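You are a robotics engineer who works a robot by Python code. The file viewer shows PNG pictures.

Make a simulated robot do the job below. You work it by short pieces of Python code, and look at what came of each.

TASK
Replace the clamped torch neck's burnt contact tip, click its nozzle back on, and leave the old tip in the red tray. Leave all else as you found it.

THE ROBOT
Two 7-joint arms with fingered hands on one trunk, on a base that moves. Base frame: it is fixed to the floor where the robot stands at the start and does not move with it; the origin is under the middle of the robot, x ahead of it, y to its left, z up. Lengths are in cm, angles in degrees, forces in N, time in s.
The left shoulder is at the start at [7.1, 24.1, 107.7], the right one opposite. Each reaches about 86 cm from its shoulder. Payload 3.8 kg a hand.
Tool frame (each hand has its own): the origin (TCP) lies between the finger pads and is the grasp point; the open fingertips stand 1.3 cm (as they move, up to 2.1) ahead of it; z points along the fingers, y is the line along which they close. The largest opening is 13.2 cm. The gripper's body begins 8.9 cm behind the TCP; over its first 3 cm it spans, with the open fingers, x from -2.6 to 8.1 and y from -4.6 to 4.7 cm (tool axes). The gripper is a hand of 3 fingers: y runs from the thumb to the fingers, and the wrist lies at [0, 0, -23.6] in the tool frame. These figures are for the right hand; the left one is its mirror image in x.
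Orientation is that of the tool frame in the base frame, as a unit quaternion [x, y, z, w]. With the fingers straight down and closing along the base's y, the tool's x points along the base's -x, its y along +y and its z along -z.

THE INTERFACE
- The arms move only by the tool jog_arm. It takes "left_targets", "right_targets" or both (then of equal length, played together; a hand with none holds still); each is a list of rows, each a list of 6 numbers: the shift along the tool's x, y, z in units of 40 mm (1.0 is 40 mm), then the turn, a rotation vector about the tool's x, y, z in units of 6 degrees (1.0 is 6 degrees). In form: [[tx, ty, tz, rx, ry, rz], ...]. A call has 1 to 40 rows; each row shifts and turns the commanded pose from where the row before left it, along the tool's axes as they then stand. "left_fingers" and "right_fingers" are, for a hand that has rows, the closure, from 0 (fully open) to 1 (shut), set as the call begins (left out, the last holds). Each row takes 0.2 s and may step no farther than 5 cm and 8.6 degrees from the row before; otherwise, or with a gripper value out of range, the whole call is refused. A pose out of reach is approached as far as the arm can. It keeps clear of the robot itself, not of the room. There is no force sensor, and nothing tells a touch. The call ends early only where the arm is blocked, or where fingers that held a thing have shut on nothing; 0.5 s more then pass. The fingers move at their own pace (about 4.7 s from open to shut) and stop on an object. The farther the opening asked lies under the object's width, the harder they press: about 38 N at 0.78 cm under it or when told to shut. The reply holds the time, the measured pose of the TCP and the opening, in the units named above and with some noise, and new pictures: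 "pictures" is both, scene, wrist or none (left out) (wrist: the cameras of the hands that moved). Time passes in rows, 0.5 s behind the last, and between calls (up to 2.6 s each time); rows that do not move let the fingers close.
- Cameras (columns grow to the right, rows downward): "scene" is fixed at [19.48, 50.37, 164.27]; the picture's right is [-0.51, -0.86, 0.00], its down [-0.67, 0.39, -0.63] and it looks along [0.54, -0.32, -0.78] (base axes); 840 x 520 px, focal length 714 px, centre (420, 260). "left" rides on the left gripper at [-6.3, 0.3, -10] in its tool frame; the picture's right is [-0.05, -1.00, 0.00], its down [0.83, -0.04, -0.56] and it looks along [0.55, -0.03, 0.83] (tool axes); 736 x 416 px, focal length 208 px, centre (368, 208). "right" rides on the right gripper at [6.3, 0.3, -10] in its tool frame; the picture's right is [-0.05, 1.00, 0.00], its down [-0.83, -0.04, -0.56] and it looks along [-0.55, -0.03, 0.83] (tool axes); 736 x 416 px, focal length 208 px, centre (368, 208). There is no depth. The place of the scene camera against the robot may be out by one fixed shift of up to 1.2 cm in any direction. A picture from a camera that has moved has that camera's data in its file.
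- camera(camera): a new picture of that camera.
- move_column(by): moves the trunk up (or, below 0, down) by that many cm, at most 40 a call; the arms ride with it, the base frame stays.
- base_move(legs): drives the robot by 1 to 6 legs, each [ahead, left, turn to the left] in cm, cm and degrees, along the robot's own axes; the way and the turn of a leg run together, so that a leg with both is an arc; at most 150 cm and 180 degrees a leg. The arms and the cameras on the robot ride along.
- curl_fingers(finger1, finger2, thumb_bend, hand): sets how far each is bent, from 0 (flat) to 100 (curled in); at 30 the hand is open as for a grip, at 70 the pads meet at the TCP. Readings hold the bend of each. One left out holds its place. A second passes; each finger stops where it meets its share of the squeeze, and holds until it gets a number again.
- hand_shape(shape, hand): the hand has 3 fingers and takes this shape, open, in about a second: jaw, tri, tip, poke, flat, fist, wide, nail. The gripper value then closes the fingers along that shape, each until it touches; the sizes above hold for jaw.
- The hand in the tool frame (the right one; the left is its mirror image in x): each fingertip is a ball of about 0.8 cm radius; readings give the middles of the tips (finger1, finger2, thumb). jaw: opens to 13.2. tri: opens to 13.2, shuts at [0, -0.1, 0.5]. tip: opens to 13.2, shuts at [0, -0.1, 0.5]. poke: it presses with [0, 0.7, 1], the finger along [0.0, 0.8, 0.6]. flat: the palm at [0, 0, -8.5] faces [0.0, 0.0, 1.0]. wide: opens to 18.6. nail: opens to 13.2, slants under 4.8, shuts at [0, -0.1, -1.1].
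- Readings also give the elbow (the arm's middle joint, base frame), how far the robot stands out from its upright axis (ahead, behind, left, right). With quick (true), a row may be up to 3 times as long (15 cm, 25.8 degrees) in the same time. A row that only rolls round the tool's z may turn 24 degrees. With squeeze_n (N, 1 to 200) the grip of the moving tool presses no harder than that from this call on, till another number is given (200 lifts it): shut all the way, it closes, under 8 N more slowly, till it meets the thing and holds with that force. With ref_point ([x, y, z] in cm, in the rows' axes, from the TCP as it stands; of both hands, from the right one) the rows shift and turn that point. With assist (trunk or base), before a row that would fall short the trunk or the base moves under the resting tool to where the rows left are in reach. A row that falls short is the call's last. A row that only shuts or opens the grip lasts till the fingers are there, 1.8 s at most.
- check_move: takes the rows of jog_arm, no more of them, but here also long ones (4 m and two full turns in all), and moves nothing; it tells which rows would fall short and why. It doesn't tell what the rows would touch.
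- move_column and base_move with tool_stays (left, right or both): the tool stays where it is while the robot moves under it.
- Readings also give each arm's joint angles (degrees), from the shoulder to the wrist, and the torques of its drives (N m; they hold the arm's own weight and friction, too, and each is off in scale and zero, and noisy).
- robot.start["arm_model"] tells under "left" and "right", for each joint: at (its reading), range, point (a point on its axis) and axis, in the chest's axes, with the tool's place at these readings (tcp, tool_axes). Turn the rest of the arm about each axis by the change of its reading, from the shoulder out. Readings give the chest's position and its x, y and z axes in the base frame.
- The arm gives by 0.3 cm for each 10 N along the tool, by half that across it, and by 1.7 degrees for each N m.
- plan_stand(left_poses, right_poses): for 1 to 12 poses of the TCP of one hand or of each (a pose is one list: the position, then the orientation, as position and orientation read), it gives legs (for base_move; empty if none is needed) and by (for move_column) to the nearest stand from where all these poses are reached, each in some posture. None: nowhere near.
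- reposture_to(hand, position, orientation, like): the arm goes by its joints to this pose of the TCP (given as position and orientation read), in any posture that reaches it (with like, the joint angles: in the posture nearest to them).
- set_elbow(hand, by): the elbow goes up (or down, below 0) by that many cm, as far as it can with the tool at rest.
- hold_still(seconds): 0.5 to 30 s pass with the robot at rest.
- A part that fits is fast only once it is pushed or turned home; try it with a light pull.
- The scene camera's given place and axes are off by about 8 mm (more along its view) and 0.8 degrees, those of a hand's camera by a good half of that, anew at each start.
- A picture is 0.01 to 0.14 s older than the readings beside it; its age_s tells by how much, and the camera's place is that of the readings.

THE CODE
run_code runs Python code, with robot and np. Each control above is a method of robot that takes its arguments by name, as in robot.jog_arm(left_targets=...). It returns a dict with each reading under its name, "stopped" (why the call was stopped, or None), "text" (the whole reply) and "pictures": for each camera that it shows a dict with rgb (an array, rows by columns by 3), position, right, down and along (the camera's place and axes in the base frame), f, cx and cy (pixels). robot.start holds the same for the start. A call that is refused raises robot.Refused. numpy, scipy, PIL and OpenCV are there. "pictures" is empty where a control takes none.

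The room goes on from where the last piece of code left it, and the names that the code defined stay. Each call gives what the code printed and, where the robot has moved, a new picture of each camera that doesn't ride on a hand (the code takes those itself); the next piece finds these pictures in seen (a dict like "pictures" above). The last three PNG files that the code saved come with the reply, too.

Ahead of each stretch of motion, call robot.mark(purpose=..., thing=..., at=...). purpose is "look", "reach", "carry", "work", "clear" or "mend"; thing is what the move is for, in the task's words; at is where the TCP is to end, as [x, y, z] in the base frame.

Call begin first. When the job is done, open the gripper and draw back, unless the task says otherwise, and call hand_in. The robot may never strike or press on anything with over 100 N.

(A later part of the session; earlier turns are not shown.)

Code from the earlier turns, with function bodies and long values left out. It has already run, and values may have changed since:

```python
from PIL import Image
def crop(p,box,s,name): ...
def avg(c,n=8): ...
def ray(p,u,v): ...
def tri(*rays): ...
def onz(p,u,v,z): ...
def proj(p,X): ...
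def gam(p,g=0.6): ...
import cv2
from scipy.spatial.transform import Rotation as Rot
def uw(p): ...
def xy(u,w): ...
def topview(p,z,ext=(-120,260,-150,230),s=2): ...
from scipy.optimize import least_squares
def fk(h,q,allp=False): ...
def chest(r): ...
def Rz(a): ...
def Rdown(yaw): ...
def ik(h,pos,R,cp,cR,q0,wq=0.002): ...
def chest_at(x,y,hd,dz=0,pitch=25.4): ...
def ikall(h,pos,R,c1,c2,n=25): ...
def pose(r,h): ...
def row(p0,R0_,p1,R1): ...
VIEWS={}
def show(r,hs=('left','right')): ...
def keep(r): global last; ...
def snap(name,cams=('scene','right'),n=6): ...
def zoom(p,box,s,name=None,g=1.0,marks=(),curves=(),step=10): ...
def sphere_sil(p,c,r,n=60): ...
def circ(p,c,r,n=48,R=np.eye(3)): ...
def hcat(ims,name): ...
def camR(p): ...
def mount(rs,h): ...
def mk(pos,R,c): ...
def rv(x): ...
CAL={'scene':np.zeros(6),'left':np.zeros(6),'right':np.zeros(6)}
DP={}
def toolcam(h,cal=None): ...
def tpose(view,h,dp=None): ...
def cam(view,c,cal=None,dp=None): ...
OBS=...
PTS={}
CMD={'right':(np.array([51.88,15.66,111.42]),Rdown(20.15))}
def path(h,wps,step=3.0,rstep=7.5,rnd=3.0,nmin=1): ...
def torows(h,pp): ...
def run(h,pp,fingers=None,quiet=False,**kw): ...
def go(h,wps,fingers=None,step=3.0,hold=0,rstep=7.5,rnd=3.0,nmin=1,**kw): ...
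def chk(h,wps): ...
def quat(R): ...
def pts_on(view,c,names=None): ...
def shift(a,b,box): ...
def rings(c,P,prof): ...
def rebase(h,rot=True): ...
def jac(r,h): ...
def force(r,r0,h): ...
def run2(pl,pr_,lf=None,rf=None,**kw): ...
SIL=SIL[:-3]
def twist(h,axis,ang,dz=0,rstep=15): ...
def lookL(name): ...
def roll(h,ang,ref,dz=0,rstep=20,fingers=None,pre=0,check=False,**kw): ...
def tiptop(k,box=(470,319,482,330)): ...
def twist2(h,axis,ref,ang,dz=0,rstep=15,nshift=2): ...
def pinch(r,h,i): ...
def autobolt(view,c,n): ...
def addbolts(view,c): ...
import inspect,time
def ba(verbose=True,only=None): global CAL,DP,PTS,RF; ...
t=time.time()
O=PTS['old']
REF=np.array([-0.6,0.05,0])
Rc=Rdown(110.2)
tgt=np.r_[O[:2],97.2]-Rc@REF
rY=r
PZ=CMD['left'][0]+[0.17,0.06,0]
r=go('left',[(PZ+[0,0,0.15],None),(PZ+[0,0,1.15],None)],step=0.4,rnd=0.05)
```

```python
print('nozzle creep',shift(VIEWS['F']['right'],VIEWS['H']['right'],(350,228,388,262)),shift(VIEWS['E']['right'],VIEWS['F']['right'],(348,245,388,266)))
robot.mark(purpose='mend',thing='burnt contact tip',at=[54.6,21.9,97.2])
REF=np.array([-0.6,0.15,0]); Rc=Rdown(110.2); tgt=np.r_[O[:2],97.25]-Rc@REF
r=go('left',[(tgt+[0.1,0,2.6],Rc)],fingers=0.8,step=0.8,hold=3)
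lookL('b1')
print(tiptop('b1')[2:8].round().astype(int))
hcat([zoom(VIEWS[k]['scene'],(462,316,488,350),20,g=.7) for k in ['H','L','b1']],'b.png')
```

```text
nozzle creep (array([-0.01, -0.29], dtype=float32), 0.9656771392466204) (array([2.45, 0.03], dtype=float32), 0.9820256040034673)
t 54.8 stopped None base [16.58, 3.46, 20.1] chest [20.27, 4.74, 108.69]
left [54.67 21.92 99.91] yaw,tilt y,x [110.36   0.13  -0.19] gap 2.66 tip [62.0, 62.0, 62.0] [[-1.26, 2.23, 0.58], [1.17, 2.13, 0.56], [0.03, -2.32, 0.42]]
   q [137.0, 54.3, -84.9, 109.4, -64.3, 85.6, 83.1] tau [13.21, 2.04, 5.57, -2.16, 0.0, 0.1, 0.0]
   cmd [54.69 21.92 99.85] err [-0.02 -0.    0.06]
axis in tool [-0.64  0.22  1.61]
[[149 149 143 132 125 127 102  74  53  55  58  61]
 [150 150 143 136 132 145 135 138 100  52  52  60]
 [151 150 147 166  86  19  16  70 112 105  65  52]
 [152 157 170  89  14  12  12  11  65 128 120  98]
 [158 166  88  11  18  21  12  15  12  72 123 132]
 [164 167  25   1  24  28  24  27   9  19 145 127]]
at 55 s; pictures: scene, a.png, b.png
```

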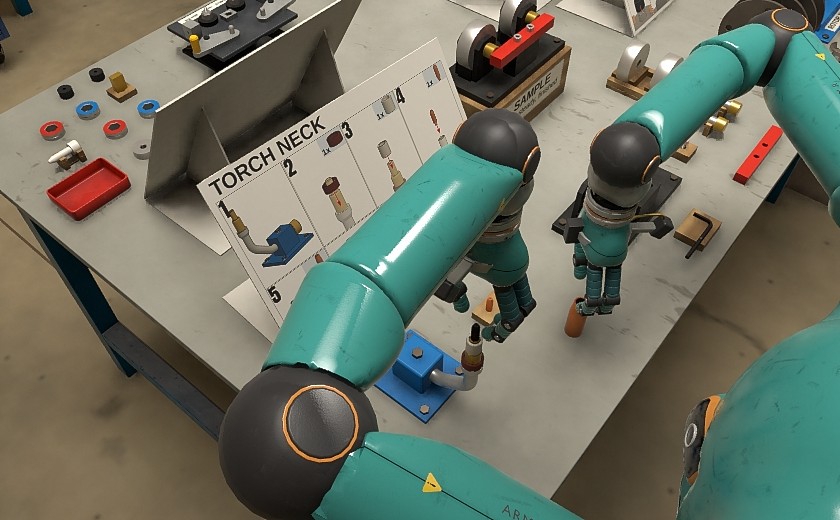

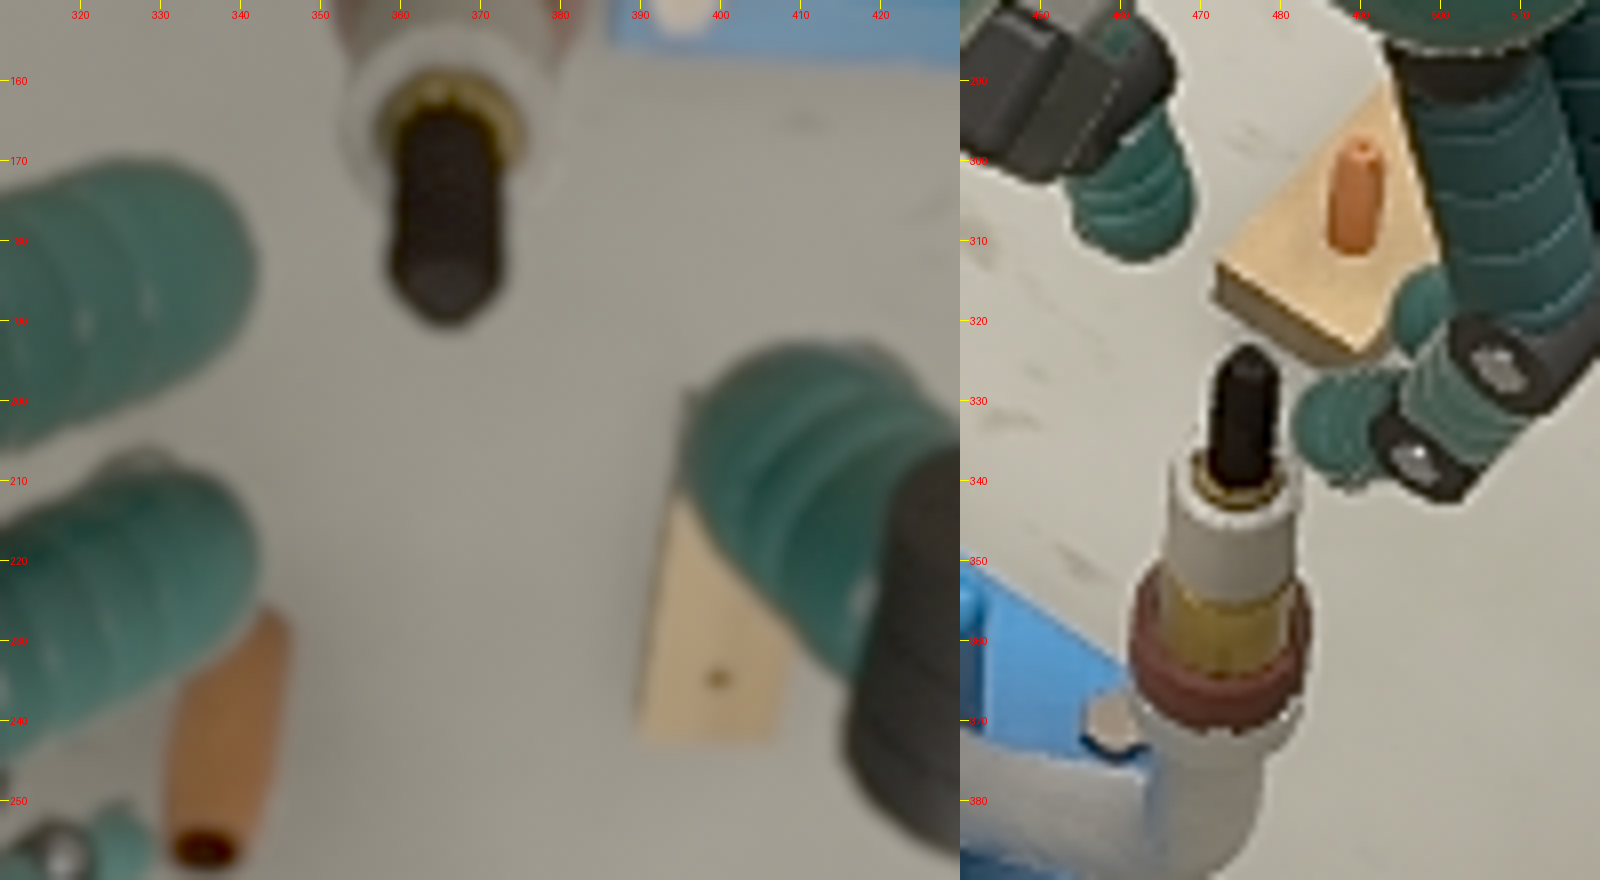

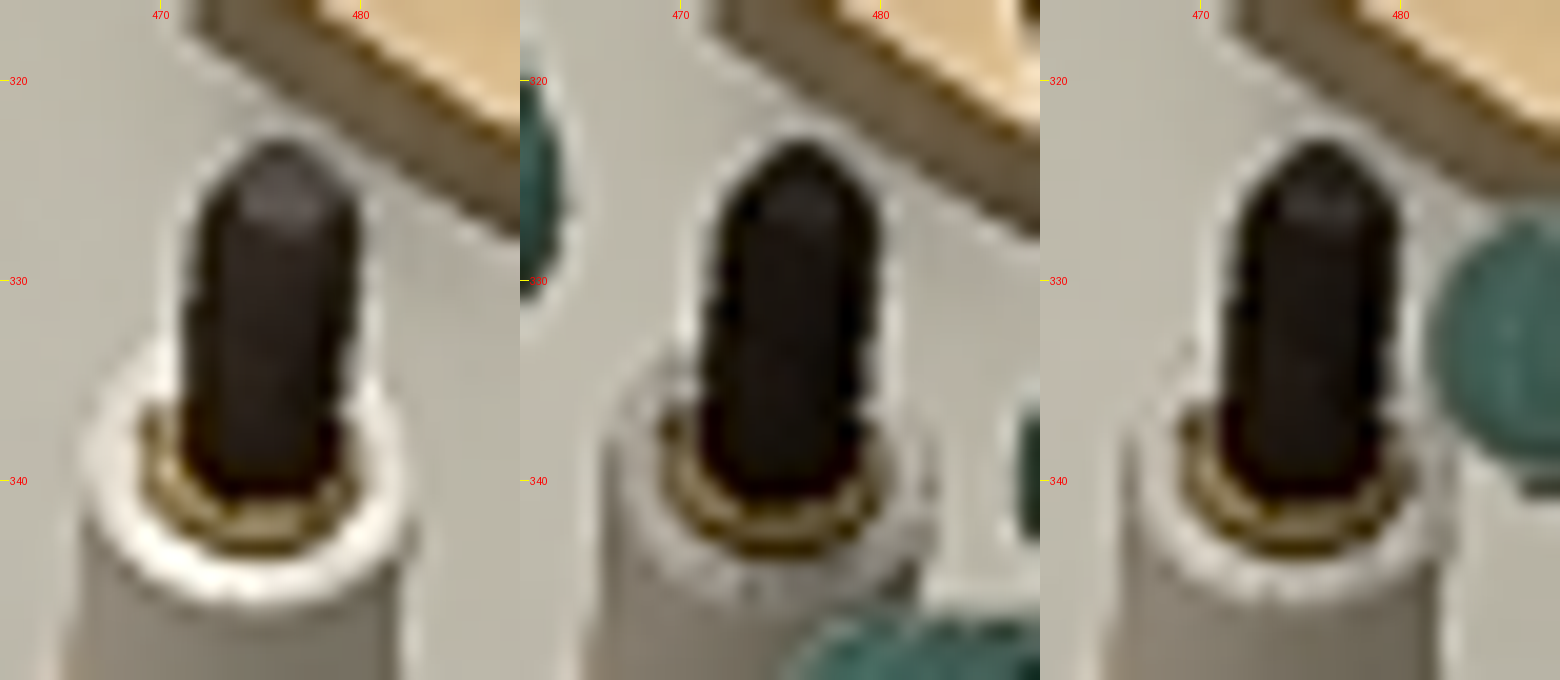

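```python
VIEWS['b1']['left']=avg('left',20)
ims=[]
for k in ['L','R','S','U','X','Y','a1','b1']:
    c=cam(k,'left'); u,v_=proj(c,O-[0,0,2.6]); u=int(u);v_=int(v_)
    a=c['rgb'].astype(np.float32); a=a+1.2*(a-cv2.GaussianBlur(a,(0,0),1.2)); a=255*(np.clip(a,0,255)/110)**0.5
    ims.append(zoom(a,(u-16,v_-16,u+16,v_+22),12))
a=hcat(ims[:4],None); b=hcat(ims[4:],None); o=Image.new('RGB',(a.width,a.height*2)); o.paste(a,(0,0)); o.paste(b,(0,a.height)); o.save('a.png')
vr=avg('right',12)
hcat([zoom(VIEWS['H']['right'],(315,285,345,328),18),zoom(VIEWS['J']['right'],(313,290,343,338),18),zoom(VIEWS['G']['right'],(350,135,382,165),18,g=.7)],'b.png')
```

```text
at 55 s; pictures: a.png, b.png
```

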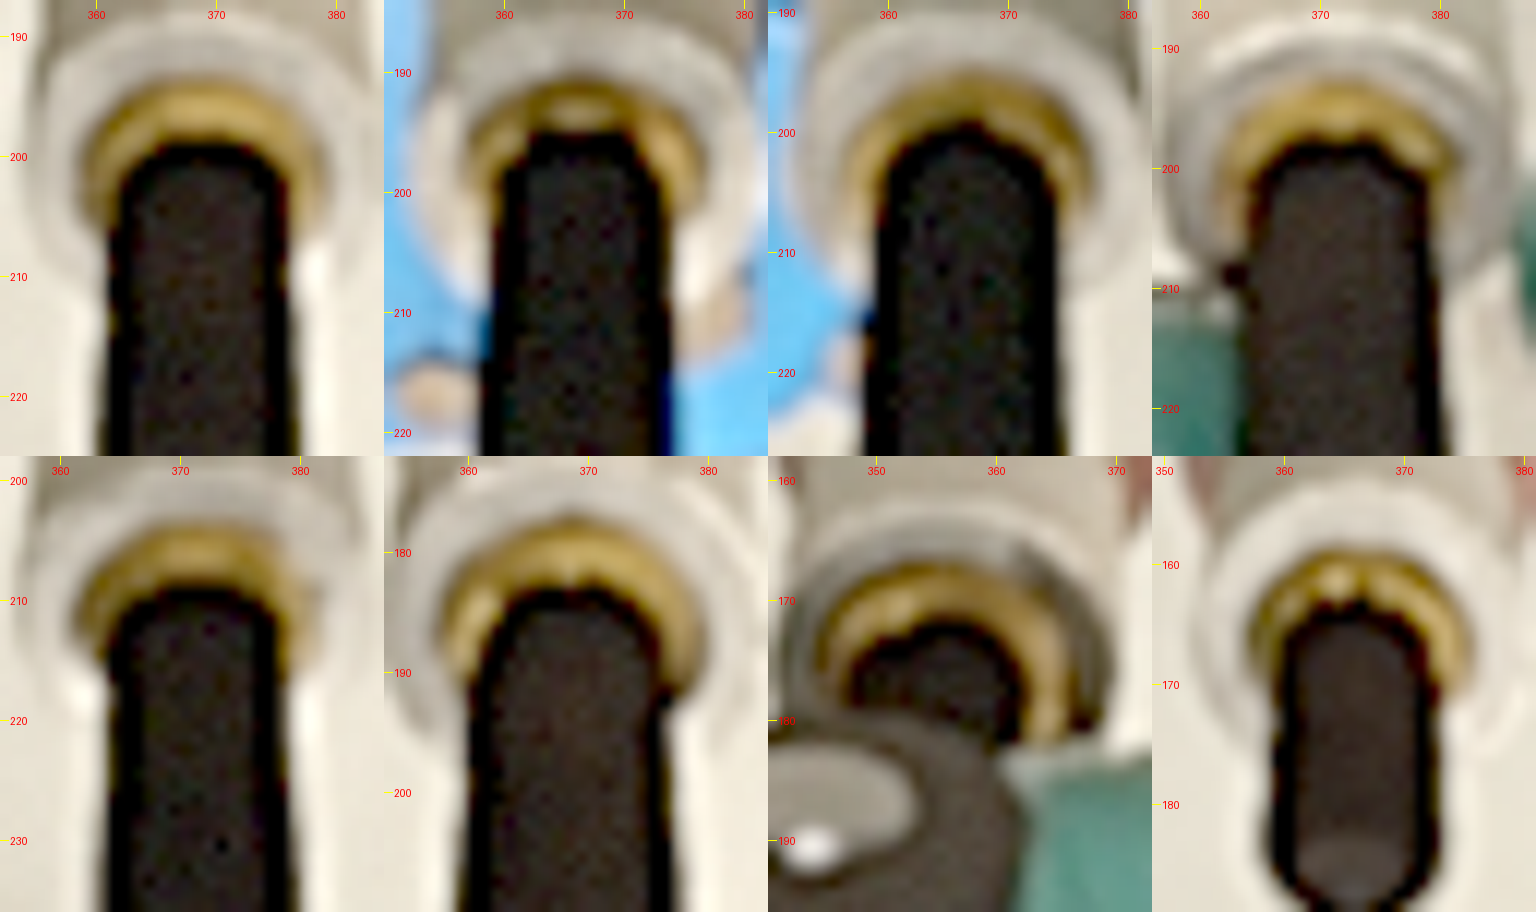

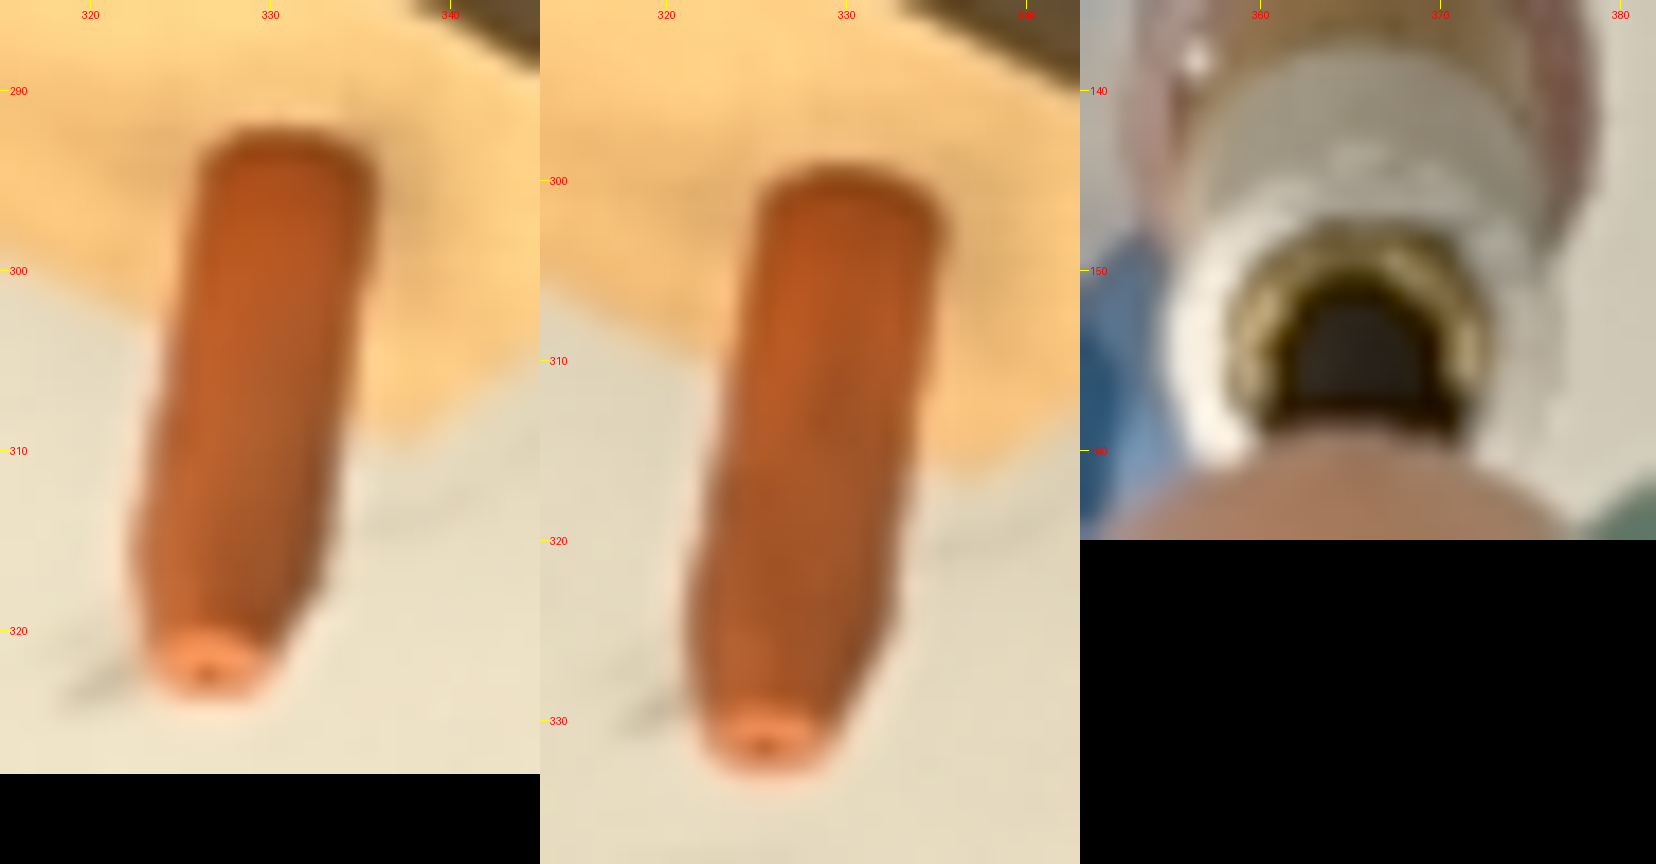

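```python
r=go('left',[(tgt,Rc)],step=1.0); rY=r
p,R=pose(r,'left'); print(R.T@(O-p))
r=go('left',[],fingers=1.0,hold=1,squeeze_n=20); print(force(r,rY,'left')); pinch(r,'left',0)
lookL('c1')
```

```text
t 56.1 stopped None base [16.58, 3.46, 20.1] chest [20.27, 4.74, 108.69]
left [54.5  22.1  97.17] yaw,tilt y,x [110.36   0.22  -0.12] gap 2.6 tip [62.0, 62.0, 62.0] [[-1.26, 2.23, 0.58], [1.17, 2.13, 0.56], [0.0, -2.23, 0.39]]
   q [134.6, 54.1, -86.1, 111.5, -67.1, 83.1, 84.3] tau [12.8, 2.11, 5.56, -1.5, -0.12, -0.07, 0.08]
   cmd [54.59 21.92 97.25] err [-0.09  0.18 -0.08]
[-0.4   0.13 -1.13]
t 58.2 stopped None base [16.58, 3.46, 20.1] chest [20.29, 4.76, 108.69]
left [54.53 22.11 97.14] yaw,tilt y,x [110.36   0.22  -0.12] gap 0.14 tip [69.0, 73.0, 69.0] [[-1.17, 1.03, 0.44], [1.13, 0.1, 0.28], [-0.01, -0.96, 0.45]]
   q [134.6, 54.1, -86.1, 111.5, -67.2, 83.1, 84.4] tau [14.36, 1.84, 6.64, -1.56, 0.45, -0.09, 0.08]
   cmd [54.59 21.92 97.25] err [-0.06  0.19 -0.11]
[-2.06 -1.13  4.02]
pinch dist 2.3 mid [-0.59  0.04  0.45] dz -0.01
axis in tool [-0.4   0.17 -1.16]
at 58 s; pictures: scene, a.png
```

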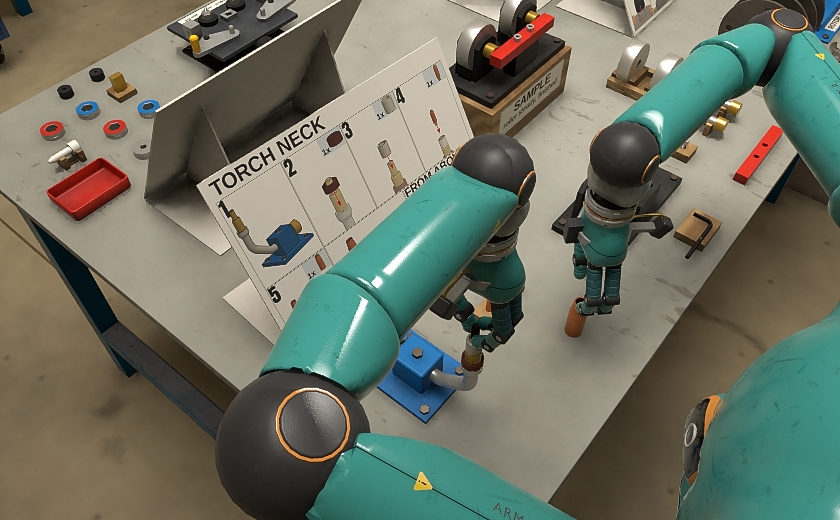

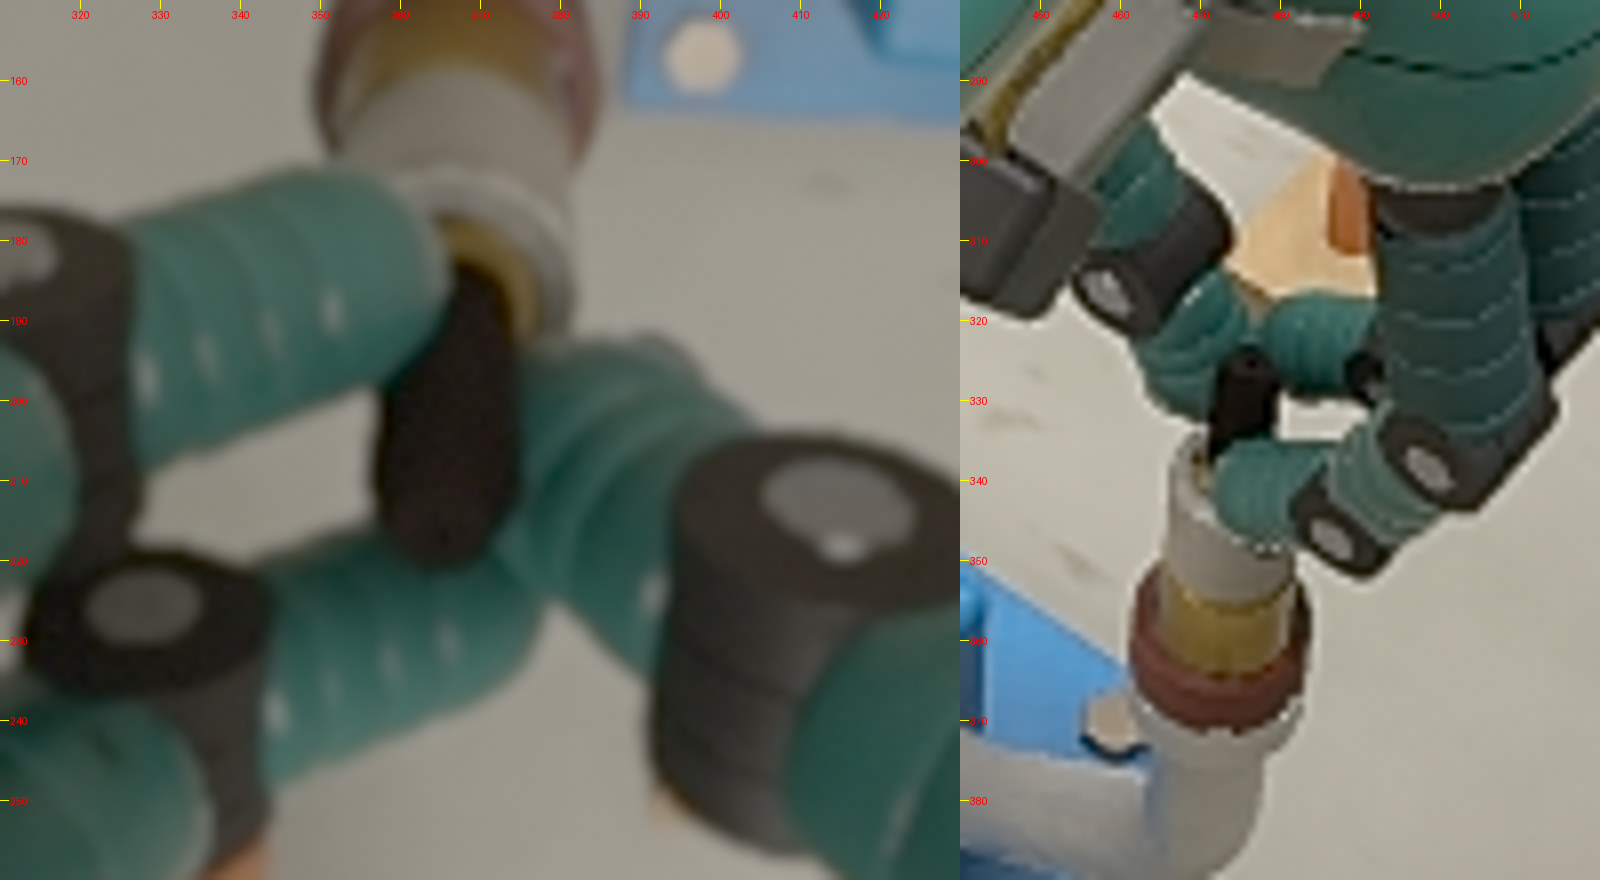

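```python
robot.mark(purpose='work',thing='burnt contact tip',at=[54.8,22.3,97.2])
REF=np.array([-0.58,0.18,0])
r=run('left',twist2('left',O,REF,40,-0.05,8.3)); print(force(r,rY,'left')); pinch(r,'left',0)
lookL('d1')
```

```text
t 59.9 stopped None base [16.58, 3.47, 20.1] chest [20.39, 4.75, 108.72]
left [54.73 22.47 97.14] yaw,tilt y,x [150.45   0.28  -0.16] gap 0.0 tip [70.0, 74.0, 70.0] [[-1.16, 0.87, 0.5], [1.2, -0.08, 0.25], [0.0, -0.75, 0.28]]
   q [139.4, 54.4, -92.3, 111.0, -64.3, 79.4, 121.8] tau [14.26, 1.41, 6.9, -2.59, 0.2, -0.92, 0.12]
   cmd [54.83 22.3  97.2 ] err [-0.1   0.17 -0.06]
[ 0.75 -3.67  2.71]
pinch dist 1.99 mid [-0.58  0.06  0.39] dz 0.22
axis in tool [-0.41  0.28 -1.16]
at 60 s; pictures: scene, a.png
```

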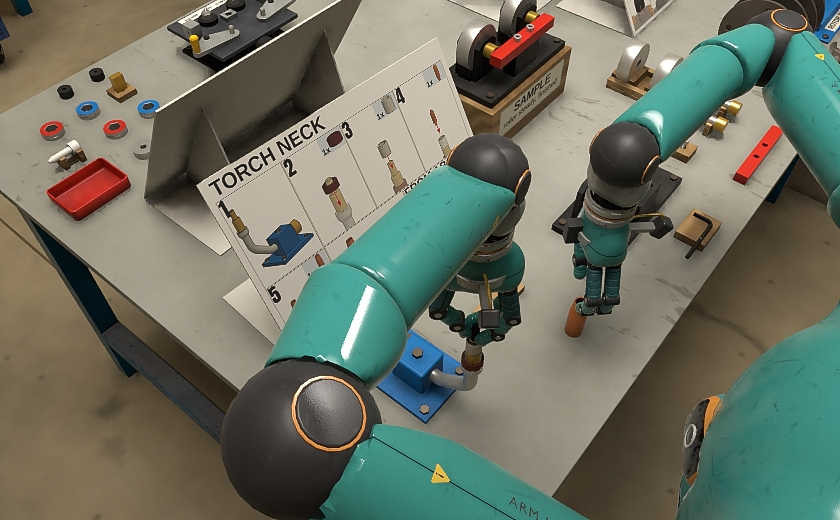

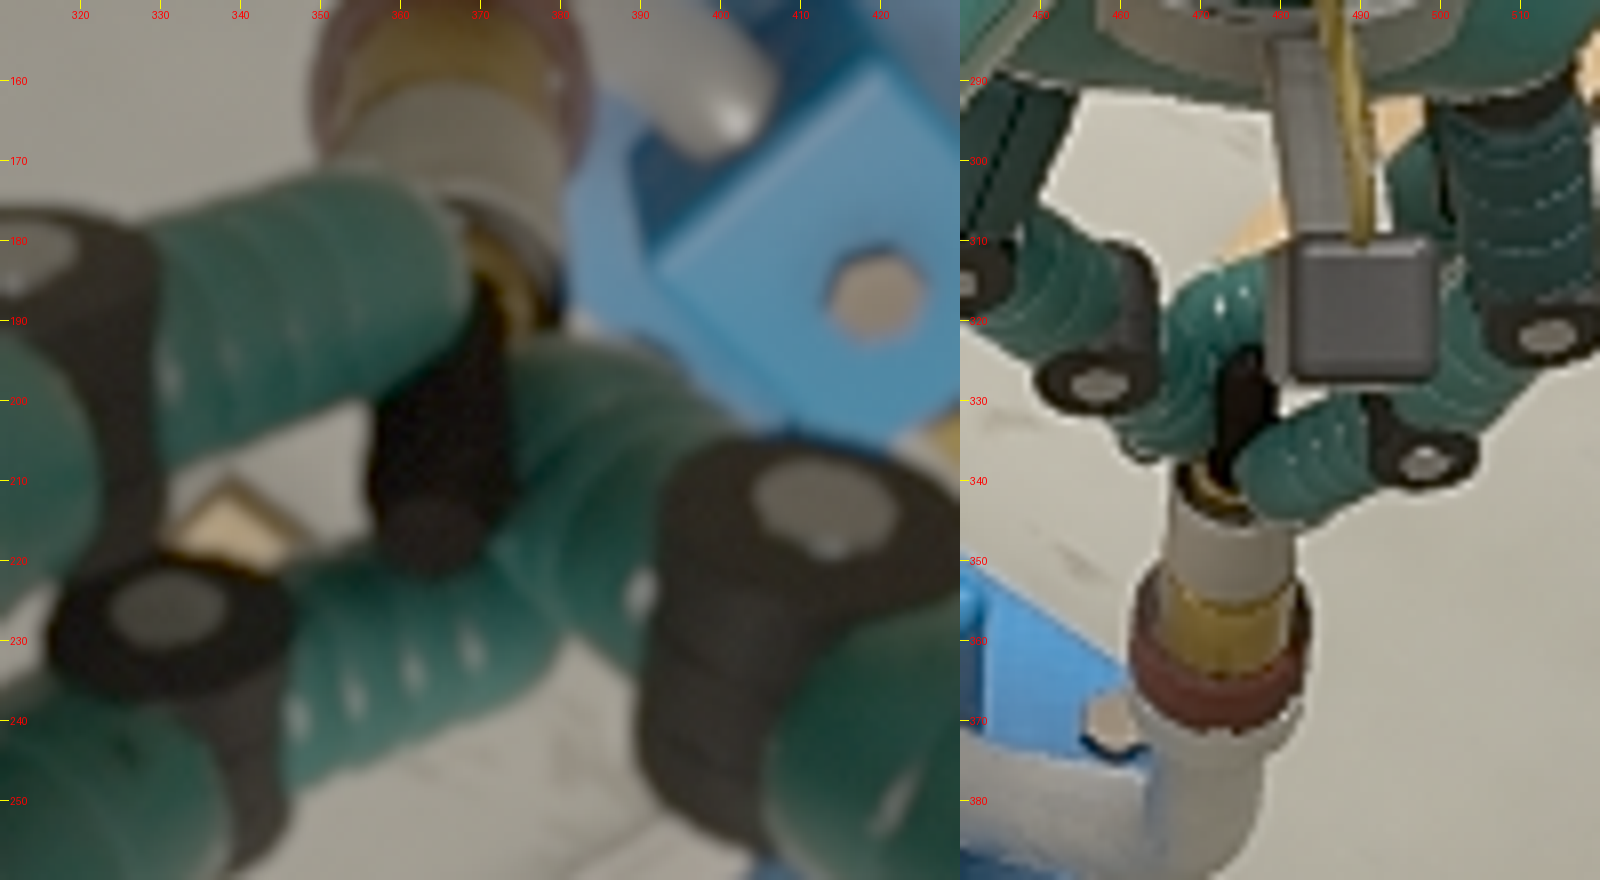

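```python
Oc=O+[-0.07,0.15,0]; REF=np.array([-0.56,0.2,0])
r=run('left',twist2('left',Oc,REF,42,-0.05,8.5)); print(force(r,VIEWS['R']['r'],'left')); pinch(r,'left',0)
lookL('e1')
```

```text
t 61.5 stopped None base [16.58, 3.46, 20.1] chest [20.35, 4.7, 108.72]
left [54.39 22.85 96.97] yaw,tilt y,x [-167.71    0.11   -0.01] gap 0.0 tip [71.0, 74.0, 71.0] [[-1.15, 0.77, 0.51], [1.2, -0.08, 0.25], [0.01, -0.72, 0.28]]
   q [143.2, 55.4, -97.3, 112.3, -62.4, 76.2, 162.2] tau [14.4, 3.19, 6.03, -4.11, -1.08, -0.75, 0.04]
   cmd [54.67 22.9  97.15] err [-0.28 -0.05 -0.18]
[ 5.69 -0.33  3.38]
pinch dist 1.89 mid [-0.57  0.03  0.4 ] dz 0.23
axis in tool [-0.24  0.37 -1.33]
at 61 s; pictures: scene, a.png
```

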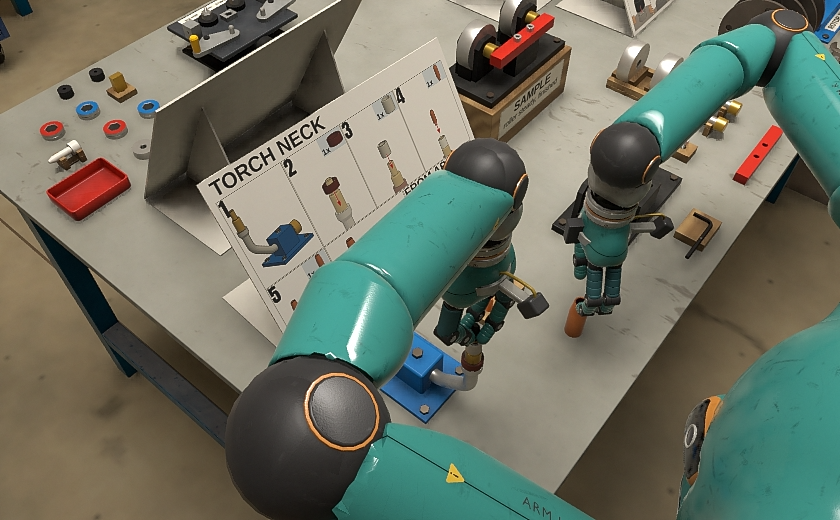

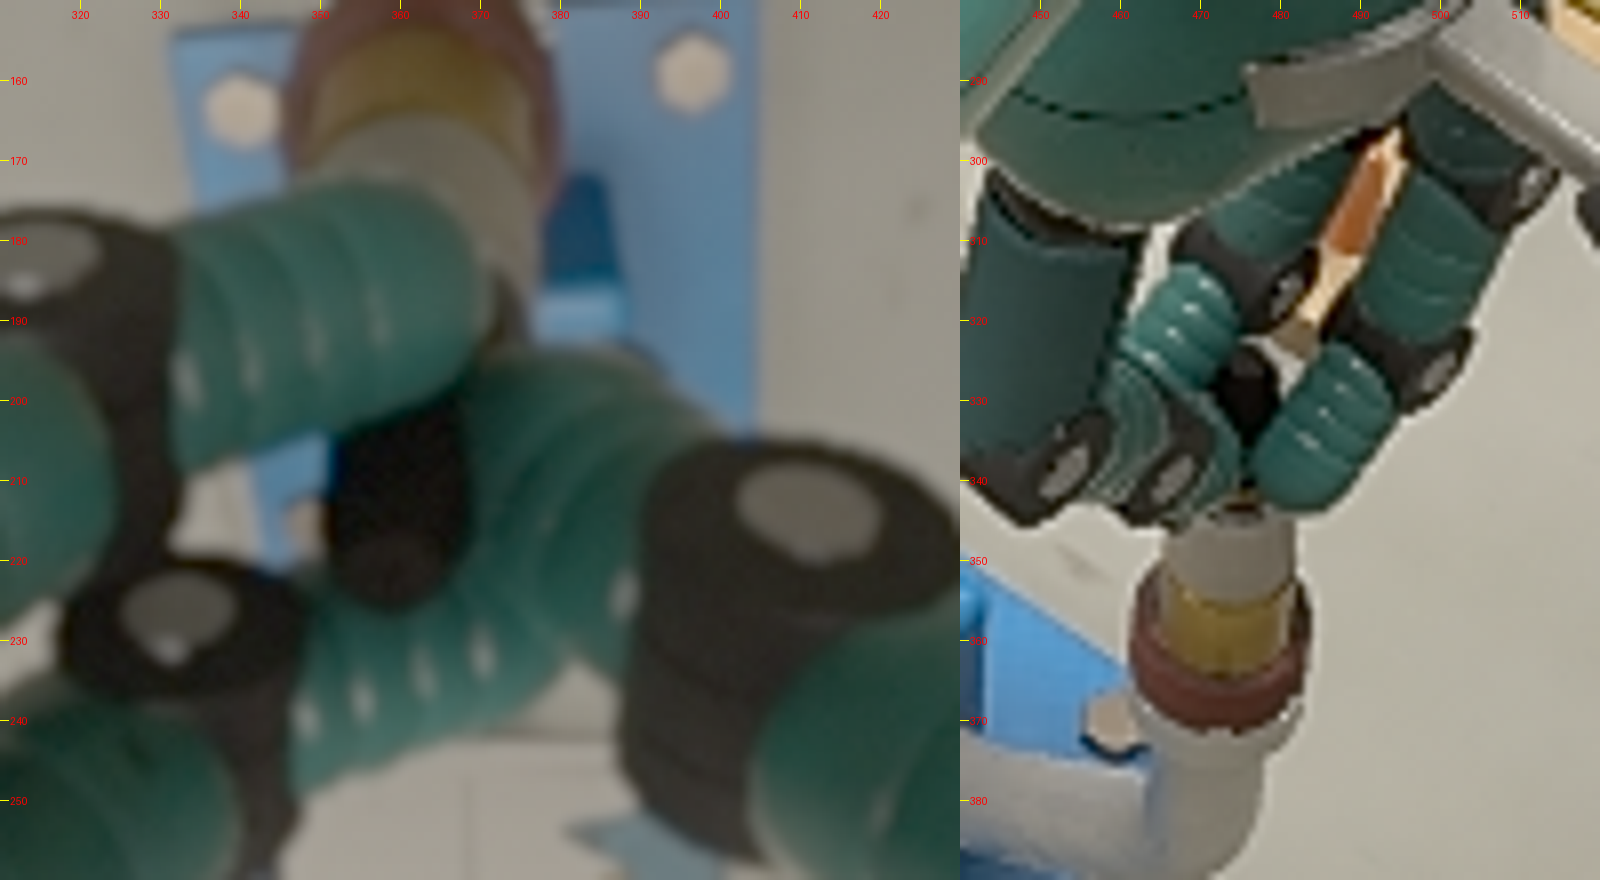

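```python
r=go('left',[(CMD['left'][0]+[-0.1,0,0.05],None)],fingers=0.8,hold=1)
lookL('f1')
print(tiptop('f1')[2:8].round().astype(int))
hcat([zoom(VIEWS[k]['scene'],(462,316,488,350),20,g=.7) for k in ['H','R','f1']],'b.png')
```

```text
t 62.9 stopped None base [16.58, 3.46, 20.1] chest [20.33, 4.79, 108.67]
left [54.43 22.86 97.05] yaw,tilt y,x [-167.83   -0.23    0.02] gap 2.66 tip [62.0, 62.0, 62.0] [[-1.14, 2.03, 0.51], [1.22, 2.11, 0.49], [0.04, -2.21, 0.4]]
   q [143.2, 55.5, -97.3, 112.3, -62.7, 76.1, 162.0] tau [12.43, 2.56, 5.33, -1.9, -0.08, -0.06, 0.08]
   cmd [54.57 22.9  97.2 ] err [-0.14 -0.04 -0.15]
axis in tool [-0.27  0.38 -1.25]
[[144  34  31  39  42  36  28  28  24  17  15  56]
 [176 115  28  25  32  30  27  21  12  20  47  64]
 [164 178 143  66  19  10  13  10  43 116  71  52]
 [160 170 200  99  15  15  15  14  87 161 145 108]
 [163 179  97  14  12  16  21  11  12  86 143 143]
 [168 173  27   0  17  20  19  20   0  25 165 140]]
at 63 s; pictures: scene, a.png, b.png
```

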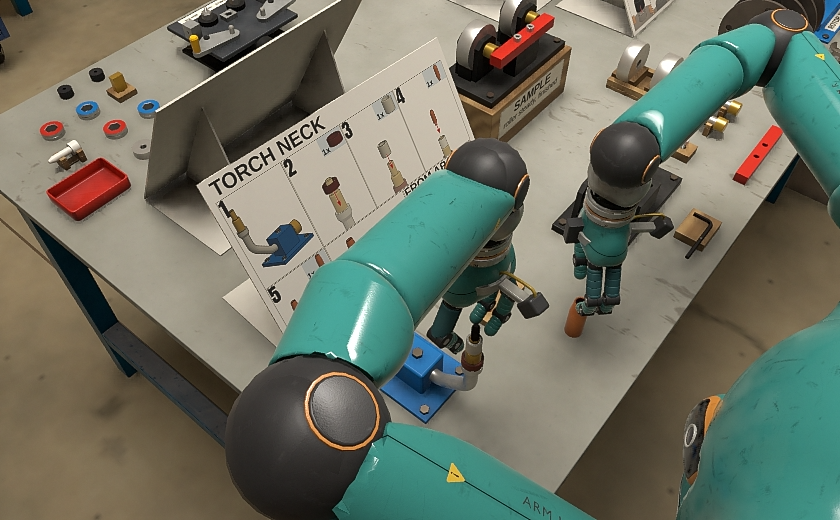

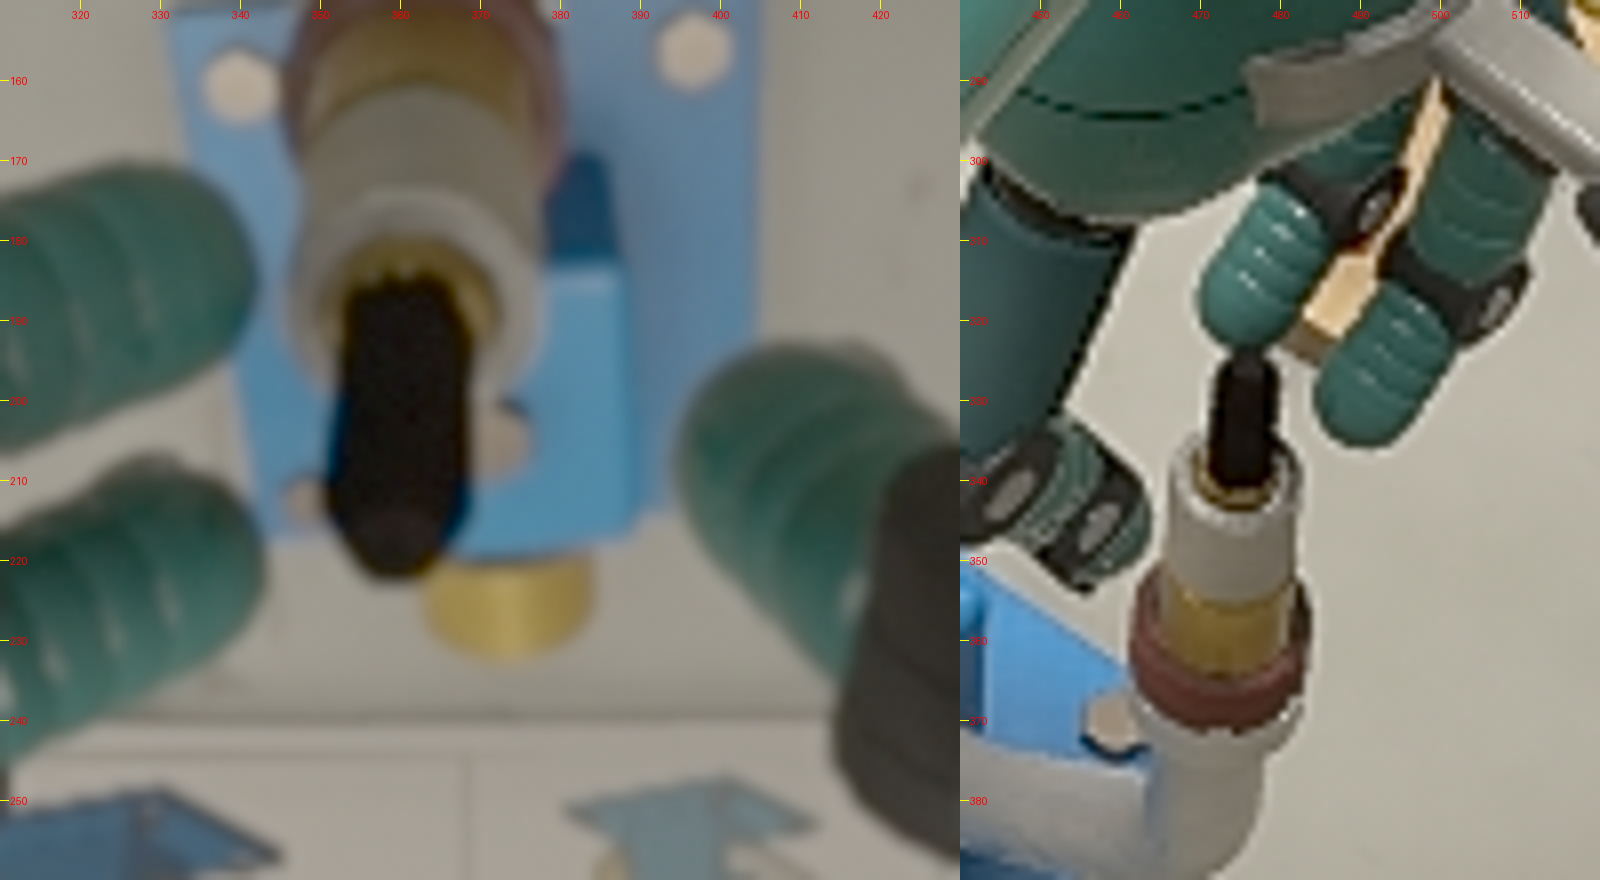

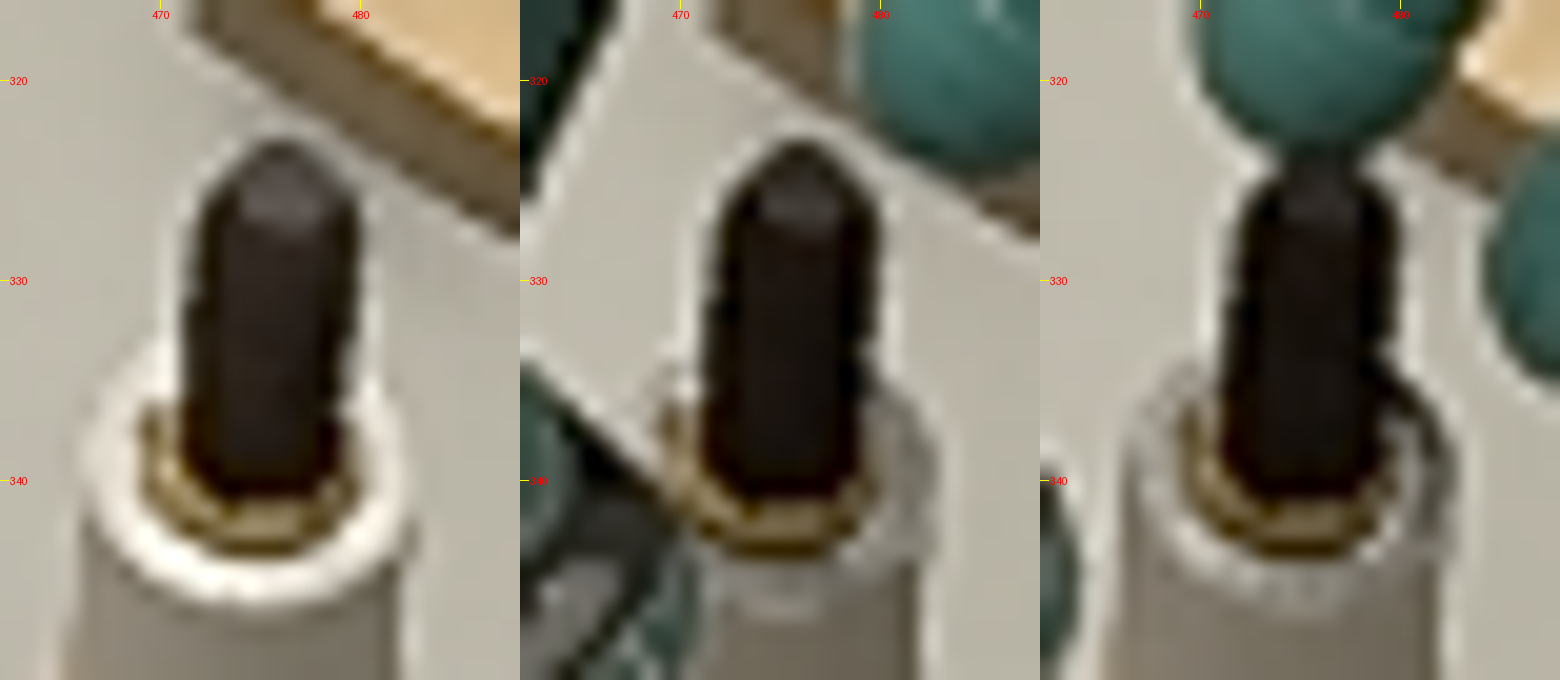

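```python
np.set_printoptions(linewidth=220)
VIEWS['f1']['scene']=avg('scene',16)
blk=[VIEWS[k]['scene']['rgb'][325:344,469:481,0].round().astype(int) for k in ['H','X','b1','f1']]
for i in range(19): print(325+i,' | '.join(' '.join('%3d'%x for x in b[i]) for b in blk))
for k in ['L','M','N','O','P','Q','R','S','T','U','V','W','X','Y','Z','a1','b1','c1','d1','e1','f1']:
    r_=VIEWS[k]['r']; print(k,r_['time'],r_['left_joint torques'][6],r_['left_joint angles'][6])
```

```text
325 166 168 174  95  31  54  56  57  50  47  73 129 | 165 167 174  95  16  21  25  25  18  14  75 136 | 165 168 175  95  16  23  25  15  19  16  77 130 | 169 173 187 103  17  16  19  24  14  16  91 151
326 166 173 176  30  15  57  62  60  63  34  27 154 | 167 174 175  30   2  27  29  27  28  10  26 162 | 167 174 175  30   3  28  32  28  30  13  24 151 | 169 177 181  32   0  20  24  22  23   1  29 172
327 168 179 113  15  22  24  34  44  38  18  16 117 | 168 179 111  11   8  13  15  19  17   5  13 121 | 167 178 112  11  10  12  15  18  18   6  11 114 | 169 182 114  12   5   8  12  15  14   0  14 124
328 169 186 100  14  24  23  25  23  24  18  16 122 | 168 185  99  10  10  13  13  10  10   4  22 154 | 168 185 100  10  11  12  11  10  10   5  21 145 | 170 188 102  10   6   9  10   9   8   3  16 127
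329 170 190  78  12  24  24  24  22  20  16  24 160 | 168 189  76   3  11  11  12  12  10   4  25 166 | 168 189  76   3  11  12  12  11  10   4  21 147 | 169 191  77   3   7   9  10   8   8   2  26 168
330 169 193  83  16  21  22  22  20  17  11  21 154 | 169 194  83   6  11  12  11  10  10   2  23 160 | 168 193  83   6  11  12  11   9   9   3  20 148 | 170 195  84   6   9   9  10   8   8   1  23 162
331 170 200  33  11  21  21  20  18  15  10  29 188 | 170 200  34   0  10  11  10   9   8   1  31 193 | 170 200  34   1  12  11  10   9   8   0  30 186 | 171 202  35   0   8   8   8   7   8   0  31 193
332 167 200  31  16  21  18  18  17  15   5  32 189 | 172 208  35   4  10   9   8   9   8   0  32 192 | 173 206  34   7  13  11  10   9   8   0  31 188 | 174 210  35   2   8   8   8   8   8   0  33 193
333 208 231  40  16  22  20  17  16  12   6  77 180 | 170 177  28   6  11   9   8   7   6   5  78 184 | 142 196  32   8  14  12  10   8   7   2  68 178 | 173 171  26   4   9   9   8   8   5   8  88 192
334 217 233  40  14  22  21  20  15  11  10 100 190 | 127 144  20   4  10   9   9   8   4   4  77 183 | 172 182  28   8  15  14  14   9   5   0  58 164 | 124 138  19   3  10  10  10   9   6   0  33 184
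335 228 230  42  14  20  19  18  12  10   7  98 240 | 144 156  25   6  10   9   8   7   5   1  69 186 | 188 176  29  11  13  13  12   7   5   1  58 142 | 132  96  10   6  10  10   9  10   7   4   2  41
336 121 138  22  15  18  20  16  12  10  24 154 226 |  78  86   9   6   9   9   8   7   4  18 122 170 |  97  83   8  10  13  12  11   8   4  13 105 155 |  75 110  16   6   9  10   9   9   8   4  21  14
337  72 130  24  17  16  16  16  14  12   7  84 210 |  44  78  10   6   7   7   7   7   5   4  69 158 |  41  71   9  13  12  11  10   9   8   1  43 113 |  56  95  14   7   8   8   7   6   7   6  57  70
338 104 119  21  16  16  15  15  13  13  11  86 175 |  67  71   9   6   7   7   7   6   6  11  85 133 |  78  84  12  11  12  10  10   9   8   7  66 106 |  69  77  10   8   8   7   7   7   6   2  30  88
339 114 180  44   9  14  13  13  14  11  18  82 166 |  74 114  25   4   7   5   5   4   3  13  71 126 |  85 125  29   7  10   9   8   9   6  10  52  65 |  76 120  27   5   8   6   5   7   5   8  54 111
340  93 126 123  33   6  12  12  14  18  84  58 163 |  71  90  84  22   4   4   4   7  13  66  54 125 |  74 102  98  25   4   7   5   7  11  57  44  63 |  76  92  84  17   4   5   5   7   8  50  44 106
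341 153  97 116 122  54  84  82  89  64  70  99 238 |  99  56  97  93  31  38  37  61  64  67  71 142 | 118  69 111 103  39  51  50  60  57  64  37 142 | 102  57  79  68  32  53  51  62  43  52 102  90
342 255 150  60  77 107 124 119 103  54  72 234 253 | 152  86  32  51  66  73  68  62  40  35 151 142 | 200 109  42  61  78  89  83  72  42  29 126 150 | 191  98  33  48  68  78  74  69  39  38 150  81
343 255 255 232 109  54  50  46  49 113 197 236 225 | 133 140 105  53  26  26  26  23  55 134 135 129 | 187 202 154  74  36  33  33  34  79 108 172 146 | 173 181 130  64  28  26  24  23  52 149 103  89
L 25.5 0.08 83.1
M 26.8 0.01 83.0
N 27.8 0.0 82.6
O 30.4 0.11 160.9
P 32.5 0.08 160.7
Q 33.8 0.09 160.5
R 35.0 0.03 161.2
S 38.7 -0.01 -159.0
T 40.0 0.1 -158.8
U 42.2 0.16 -96.1
V 44.2 0.01 -95.7
W 47.8 0.27 83.1
X 49.1 0.0 83.4
Y 50.4 0.05 84.2
Z 52.1 0.06 84.1
a1 53.6 0.09 83.3
b1 54.8 0.0 83.1
c1 58.2 0.08 84.4
d1 59.9 0.12 121.8
e1 61.5 0.04 162.2
f1 62.9 0.08 162.0
at 63 s; pictures: none, as the robot has not moved
```

```python
def Ry(a): return Rot.from_euler('y',a,degrees=True).as_matrix()
def Rx(a): return Rot.from_euler('x',a,degrees=True).as_matrix()
def ease(n,k=2.0):
    wv=np.minimum(1,np.minimum(np.arange(1,n+1),np.arange(n,0,-1))/k); return np.cumsum(wv)/wv.sum()
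def swing(h,ref,P1,yaw0,yaw1,t0,t1,n):
    P0=CMD[h][0]+CMD[h][1]@ref; out=[]
    for s in ease(n):
        R=Rdown(yaw0+s*(yaw1-yaw0))@Ry(t0+s*(t1-t0)); out.append((P0+s*(np.array(P1)-P0)-R@ref,R))
    return out
G3=np.array([0,0.25,0.42])
rebase('left',rot=False)
for y1 in [70,100,130,160]:
    pp=swing('left',G3,[O[0],O[1],97.3],192.2,y1,0,47,19)
    save=CMD['left']; rows=torows('left',pp); CMD['left']=pp[-1]; rows+=torows('left',swing('left',G3,[O[0],O[1],97.3],y1,y1+50,47,47,7)); CMD['left']=save
    print(y1,robot.check_move(left_targets=rows)['text'])
    print(ik('left',*pp[-1],*chest(last),last['left_joint angles']))
```

```text
70 every row is in reach
left fingertips at the last pose, as now bent (base frame): [[52.3, 22.2, 96.4], [53.1, 20.7, 98.2], [56.4, 23.7, 97.4]]
(array([113.27,  65.51, -78.6 ,  97.77, -34.8 ,  75.64,  10.  ]), np.float64(0.00028350882388520493))
100 left hand would fall short: row 26 (row 26: joint 4 at its end (1 is at the shoulder); short by 0.1 cm and 4.0 degrees; another posture of the arm reaches the last pose; with assist the robot looks for a place from which the rows are in reach)
left fingertips at the last pose, as now bent (base frame): [[52.7, 21.2, 96.4], [54.2, 20.4, 98.2], [55.5, 24.6, 97.4]]
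(array([ 95.64,  76.2 , -57.25, 118.1 , -54.06,  57.45,  47.08]), np.float64(0.0002981703603381156))
130 left hand would fall short: row 22, 23, 24, 25, 26 (row 22: joint 1, 4, 7 at its end (1 is at the shoulder); short by 0.3 cm and 6.0 degrees; the last pose is in reach with the trunk moved by -5.0 cm; with assist the robot looks for a place from which the rows are in reach)
left fingertips at the last pose, as now bent (base frame): [[53.6, 20.6, 96.4], [55.2, 20.6, 98.2], [54.3, 24.9, 97.4]]
(array([ 72.  ,  67.37, -25.11, 136.32, -93.33,  66.79, 100.49]), np.float64(0.003273790302798014))
160 left hand would fall short: row 22, 23, 24, 25, 26 (row 22: joint 4, 6, 7 at its end (1 is at the shoulder); short by 0.3 cm and 3.0 degrees; another posture of the arm reaches the last pose; with assist the robot looks for a place from which the rows are in reach)
left fingertips at the last pose, as now bent (base frame): [[54.6, 20.4, 96.4], [56.0, 21.3, 98.2], [53.1, 24.5, 97.4]]
(array([ 161.68,   71.91, -126.11,  144.  , -121.78,   34.25,  172.  ]), np.float64(2.2014113791261054))
at 63 s; pictures: scene
```

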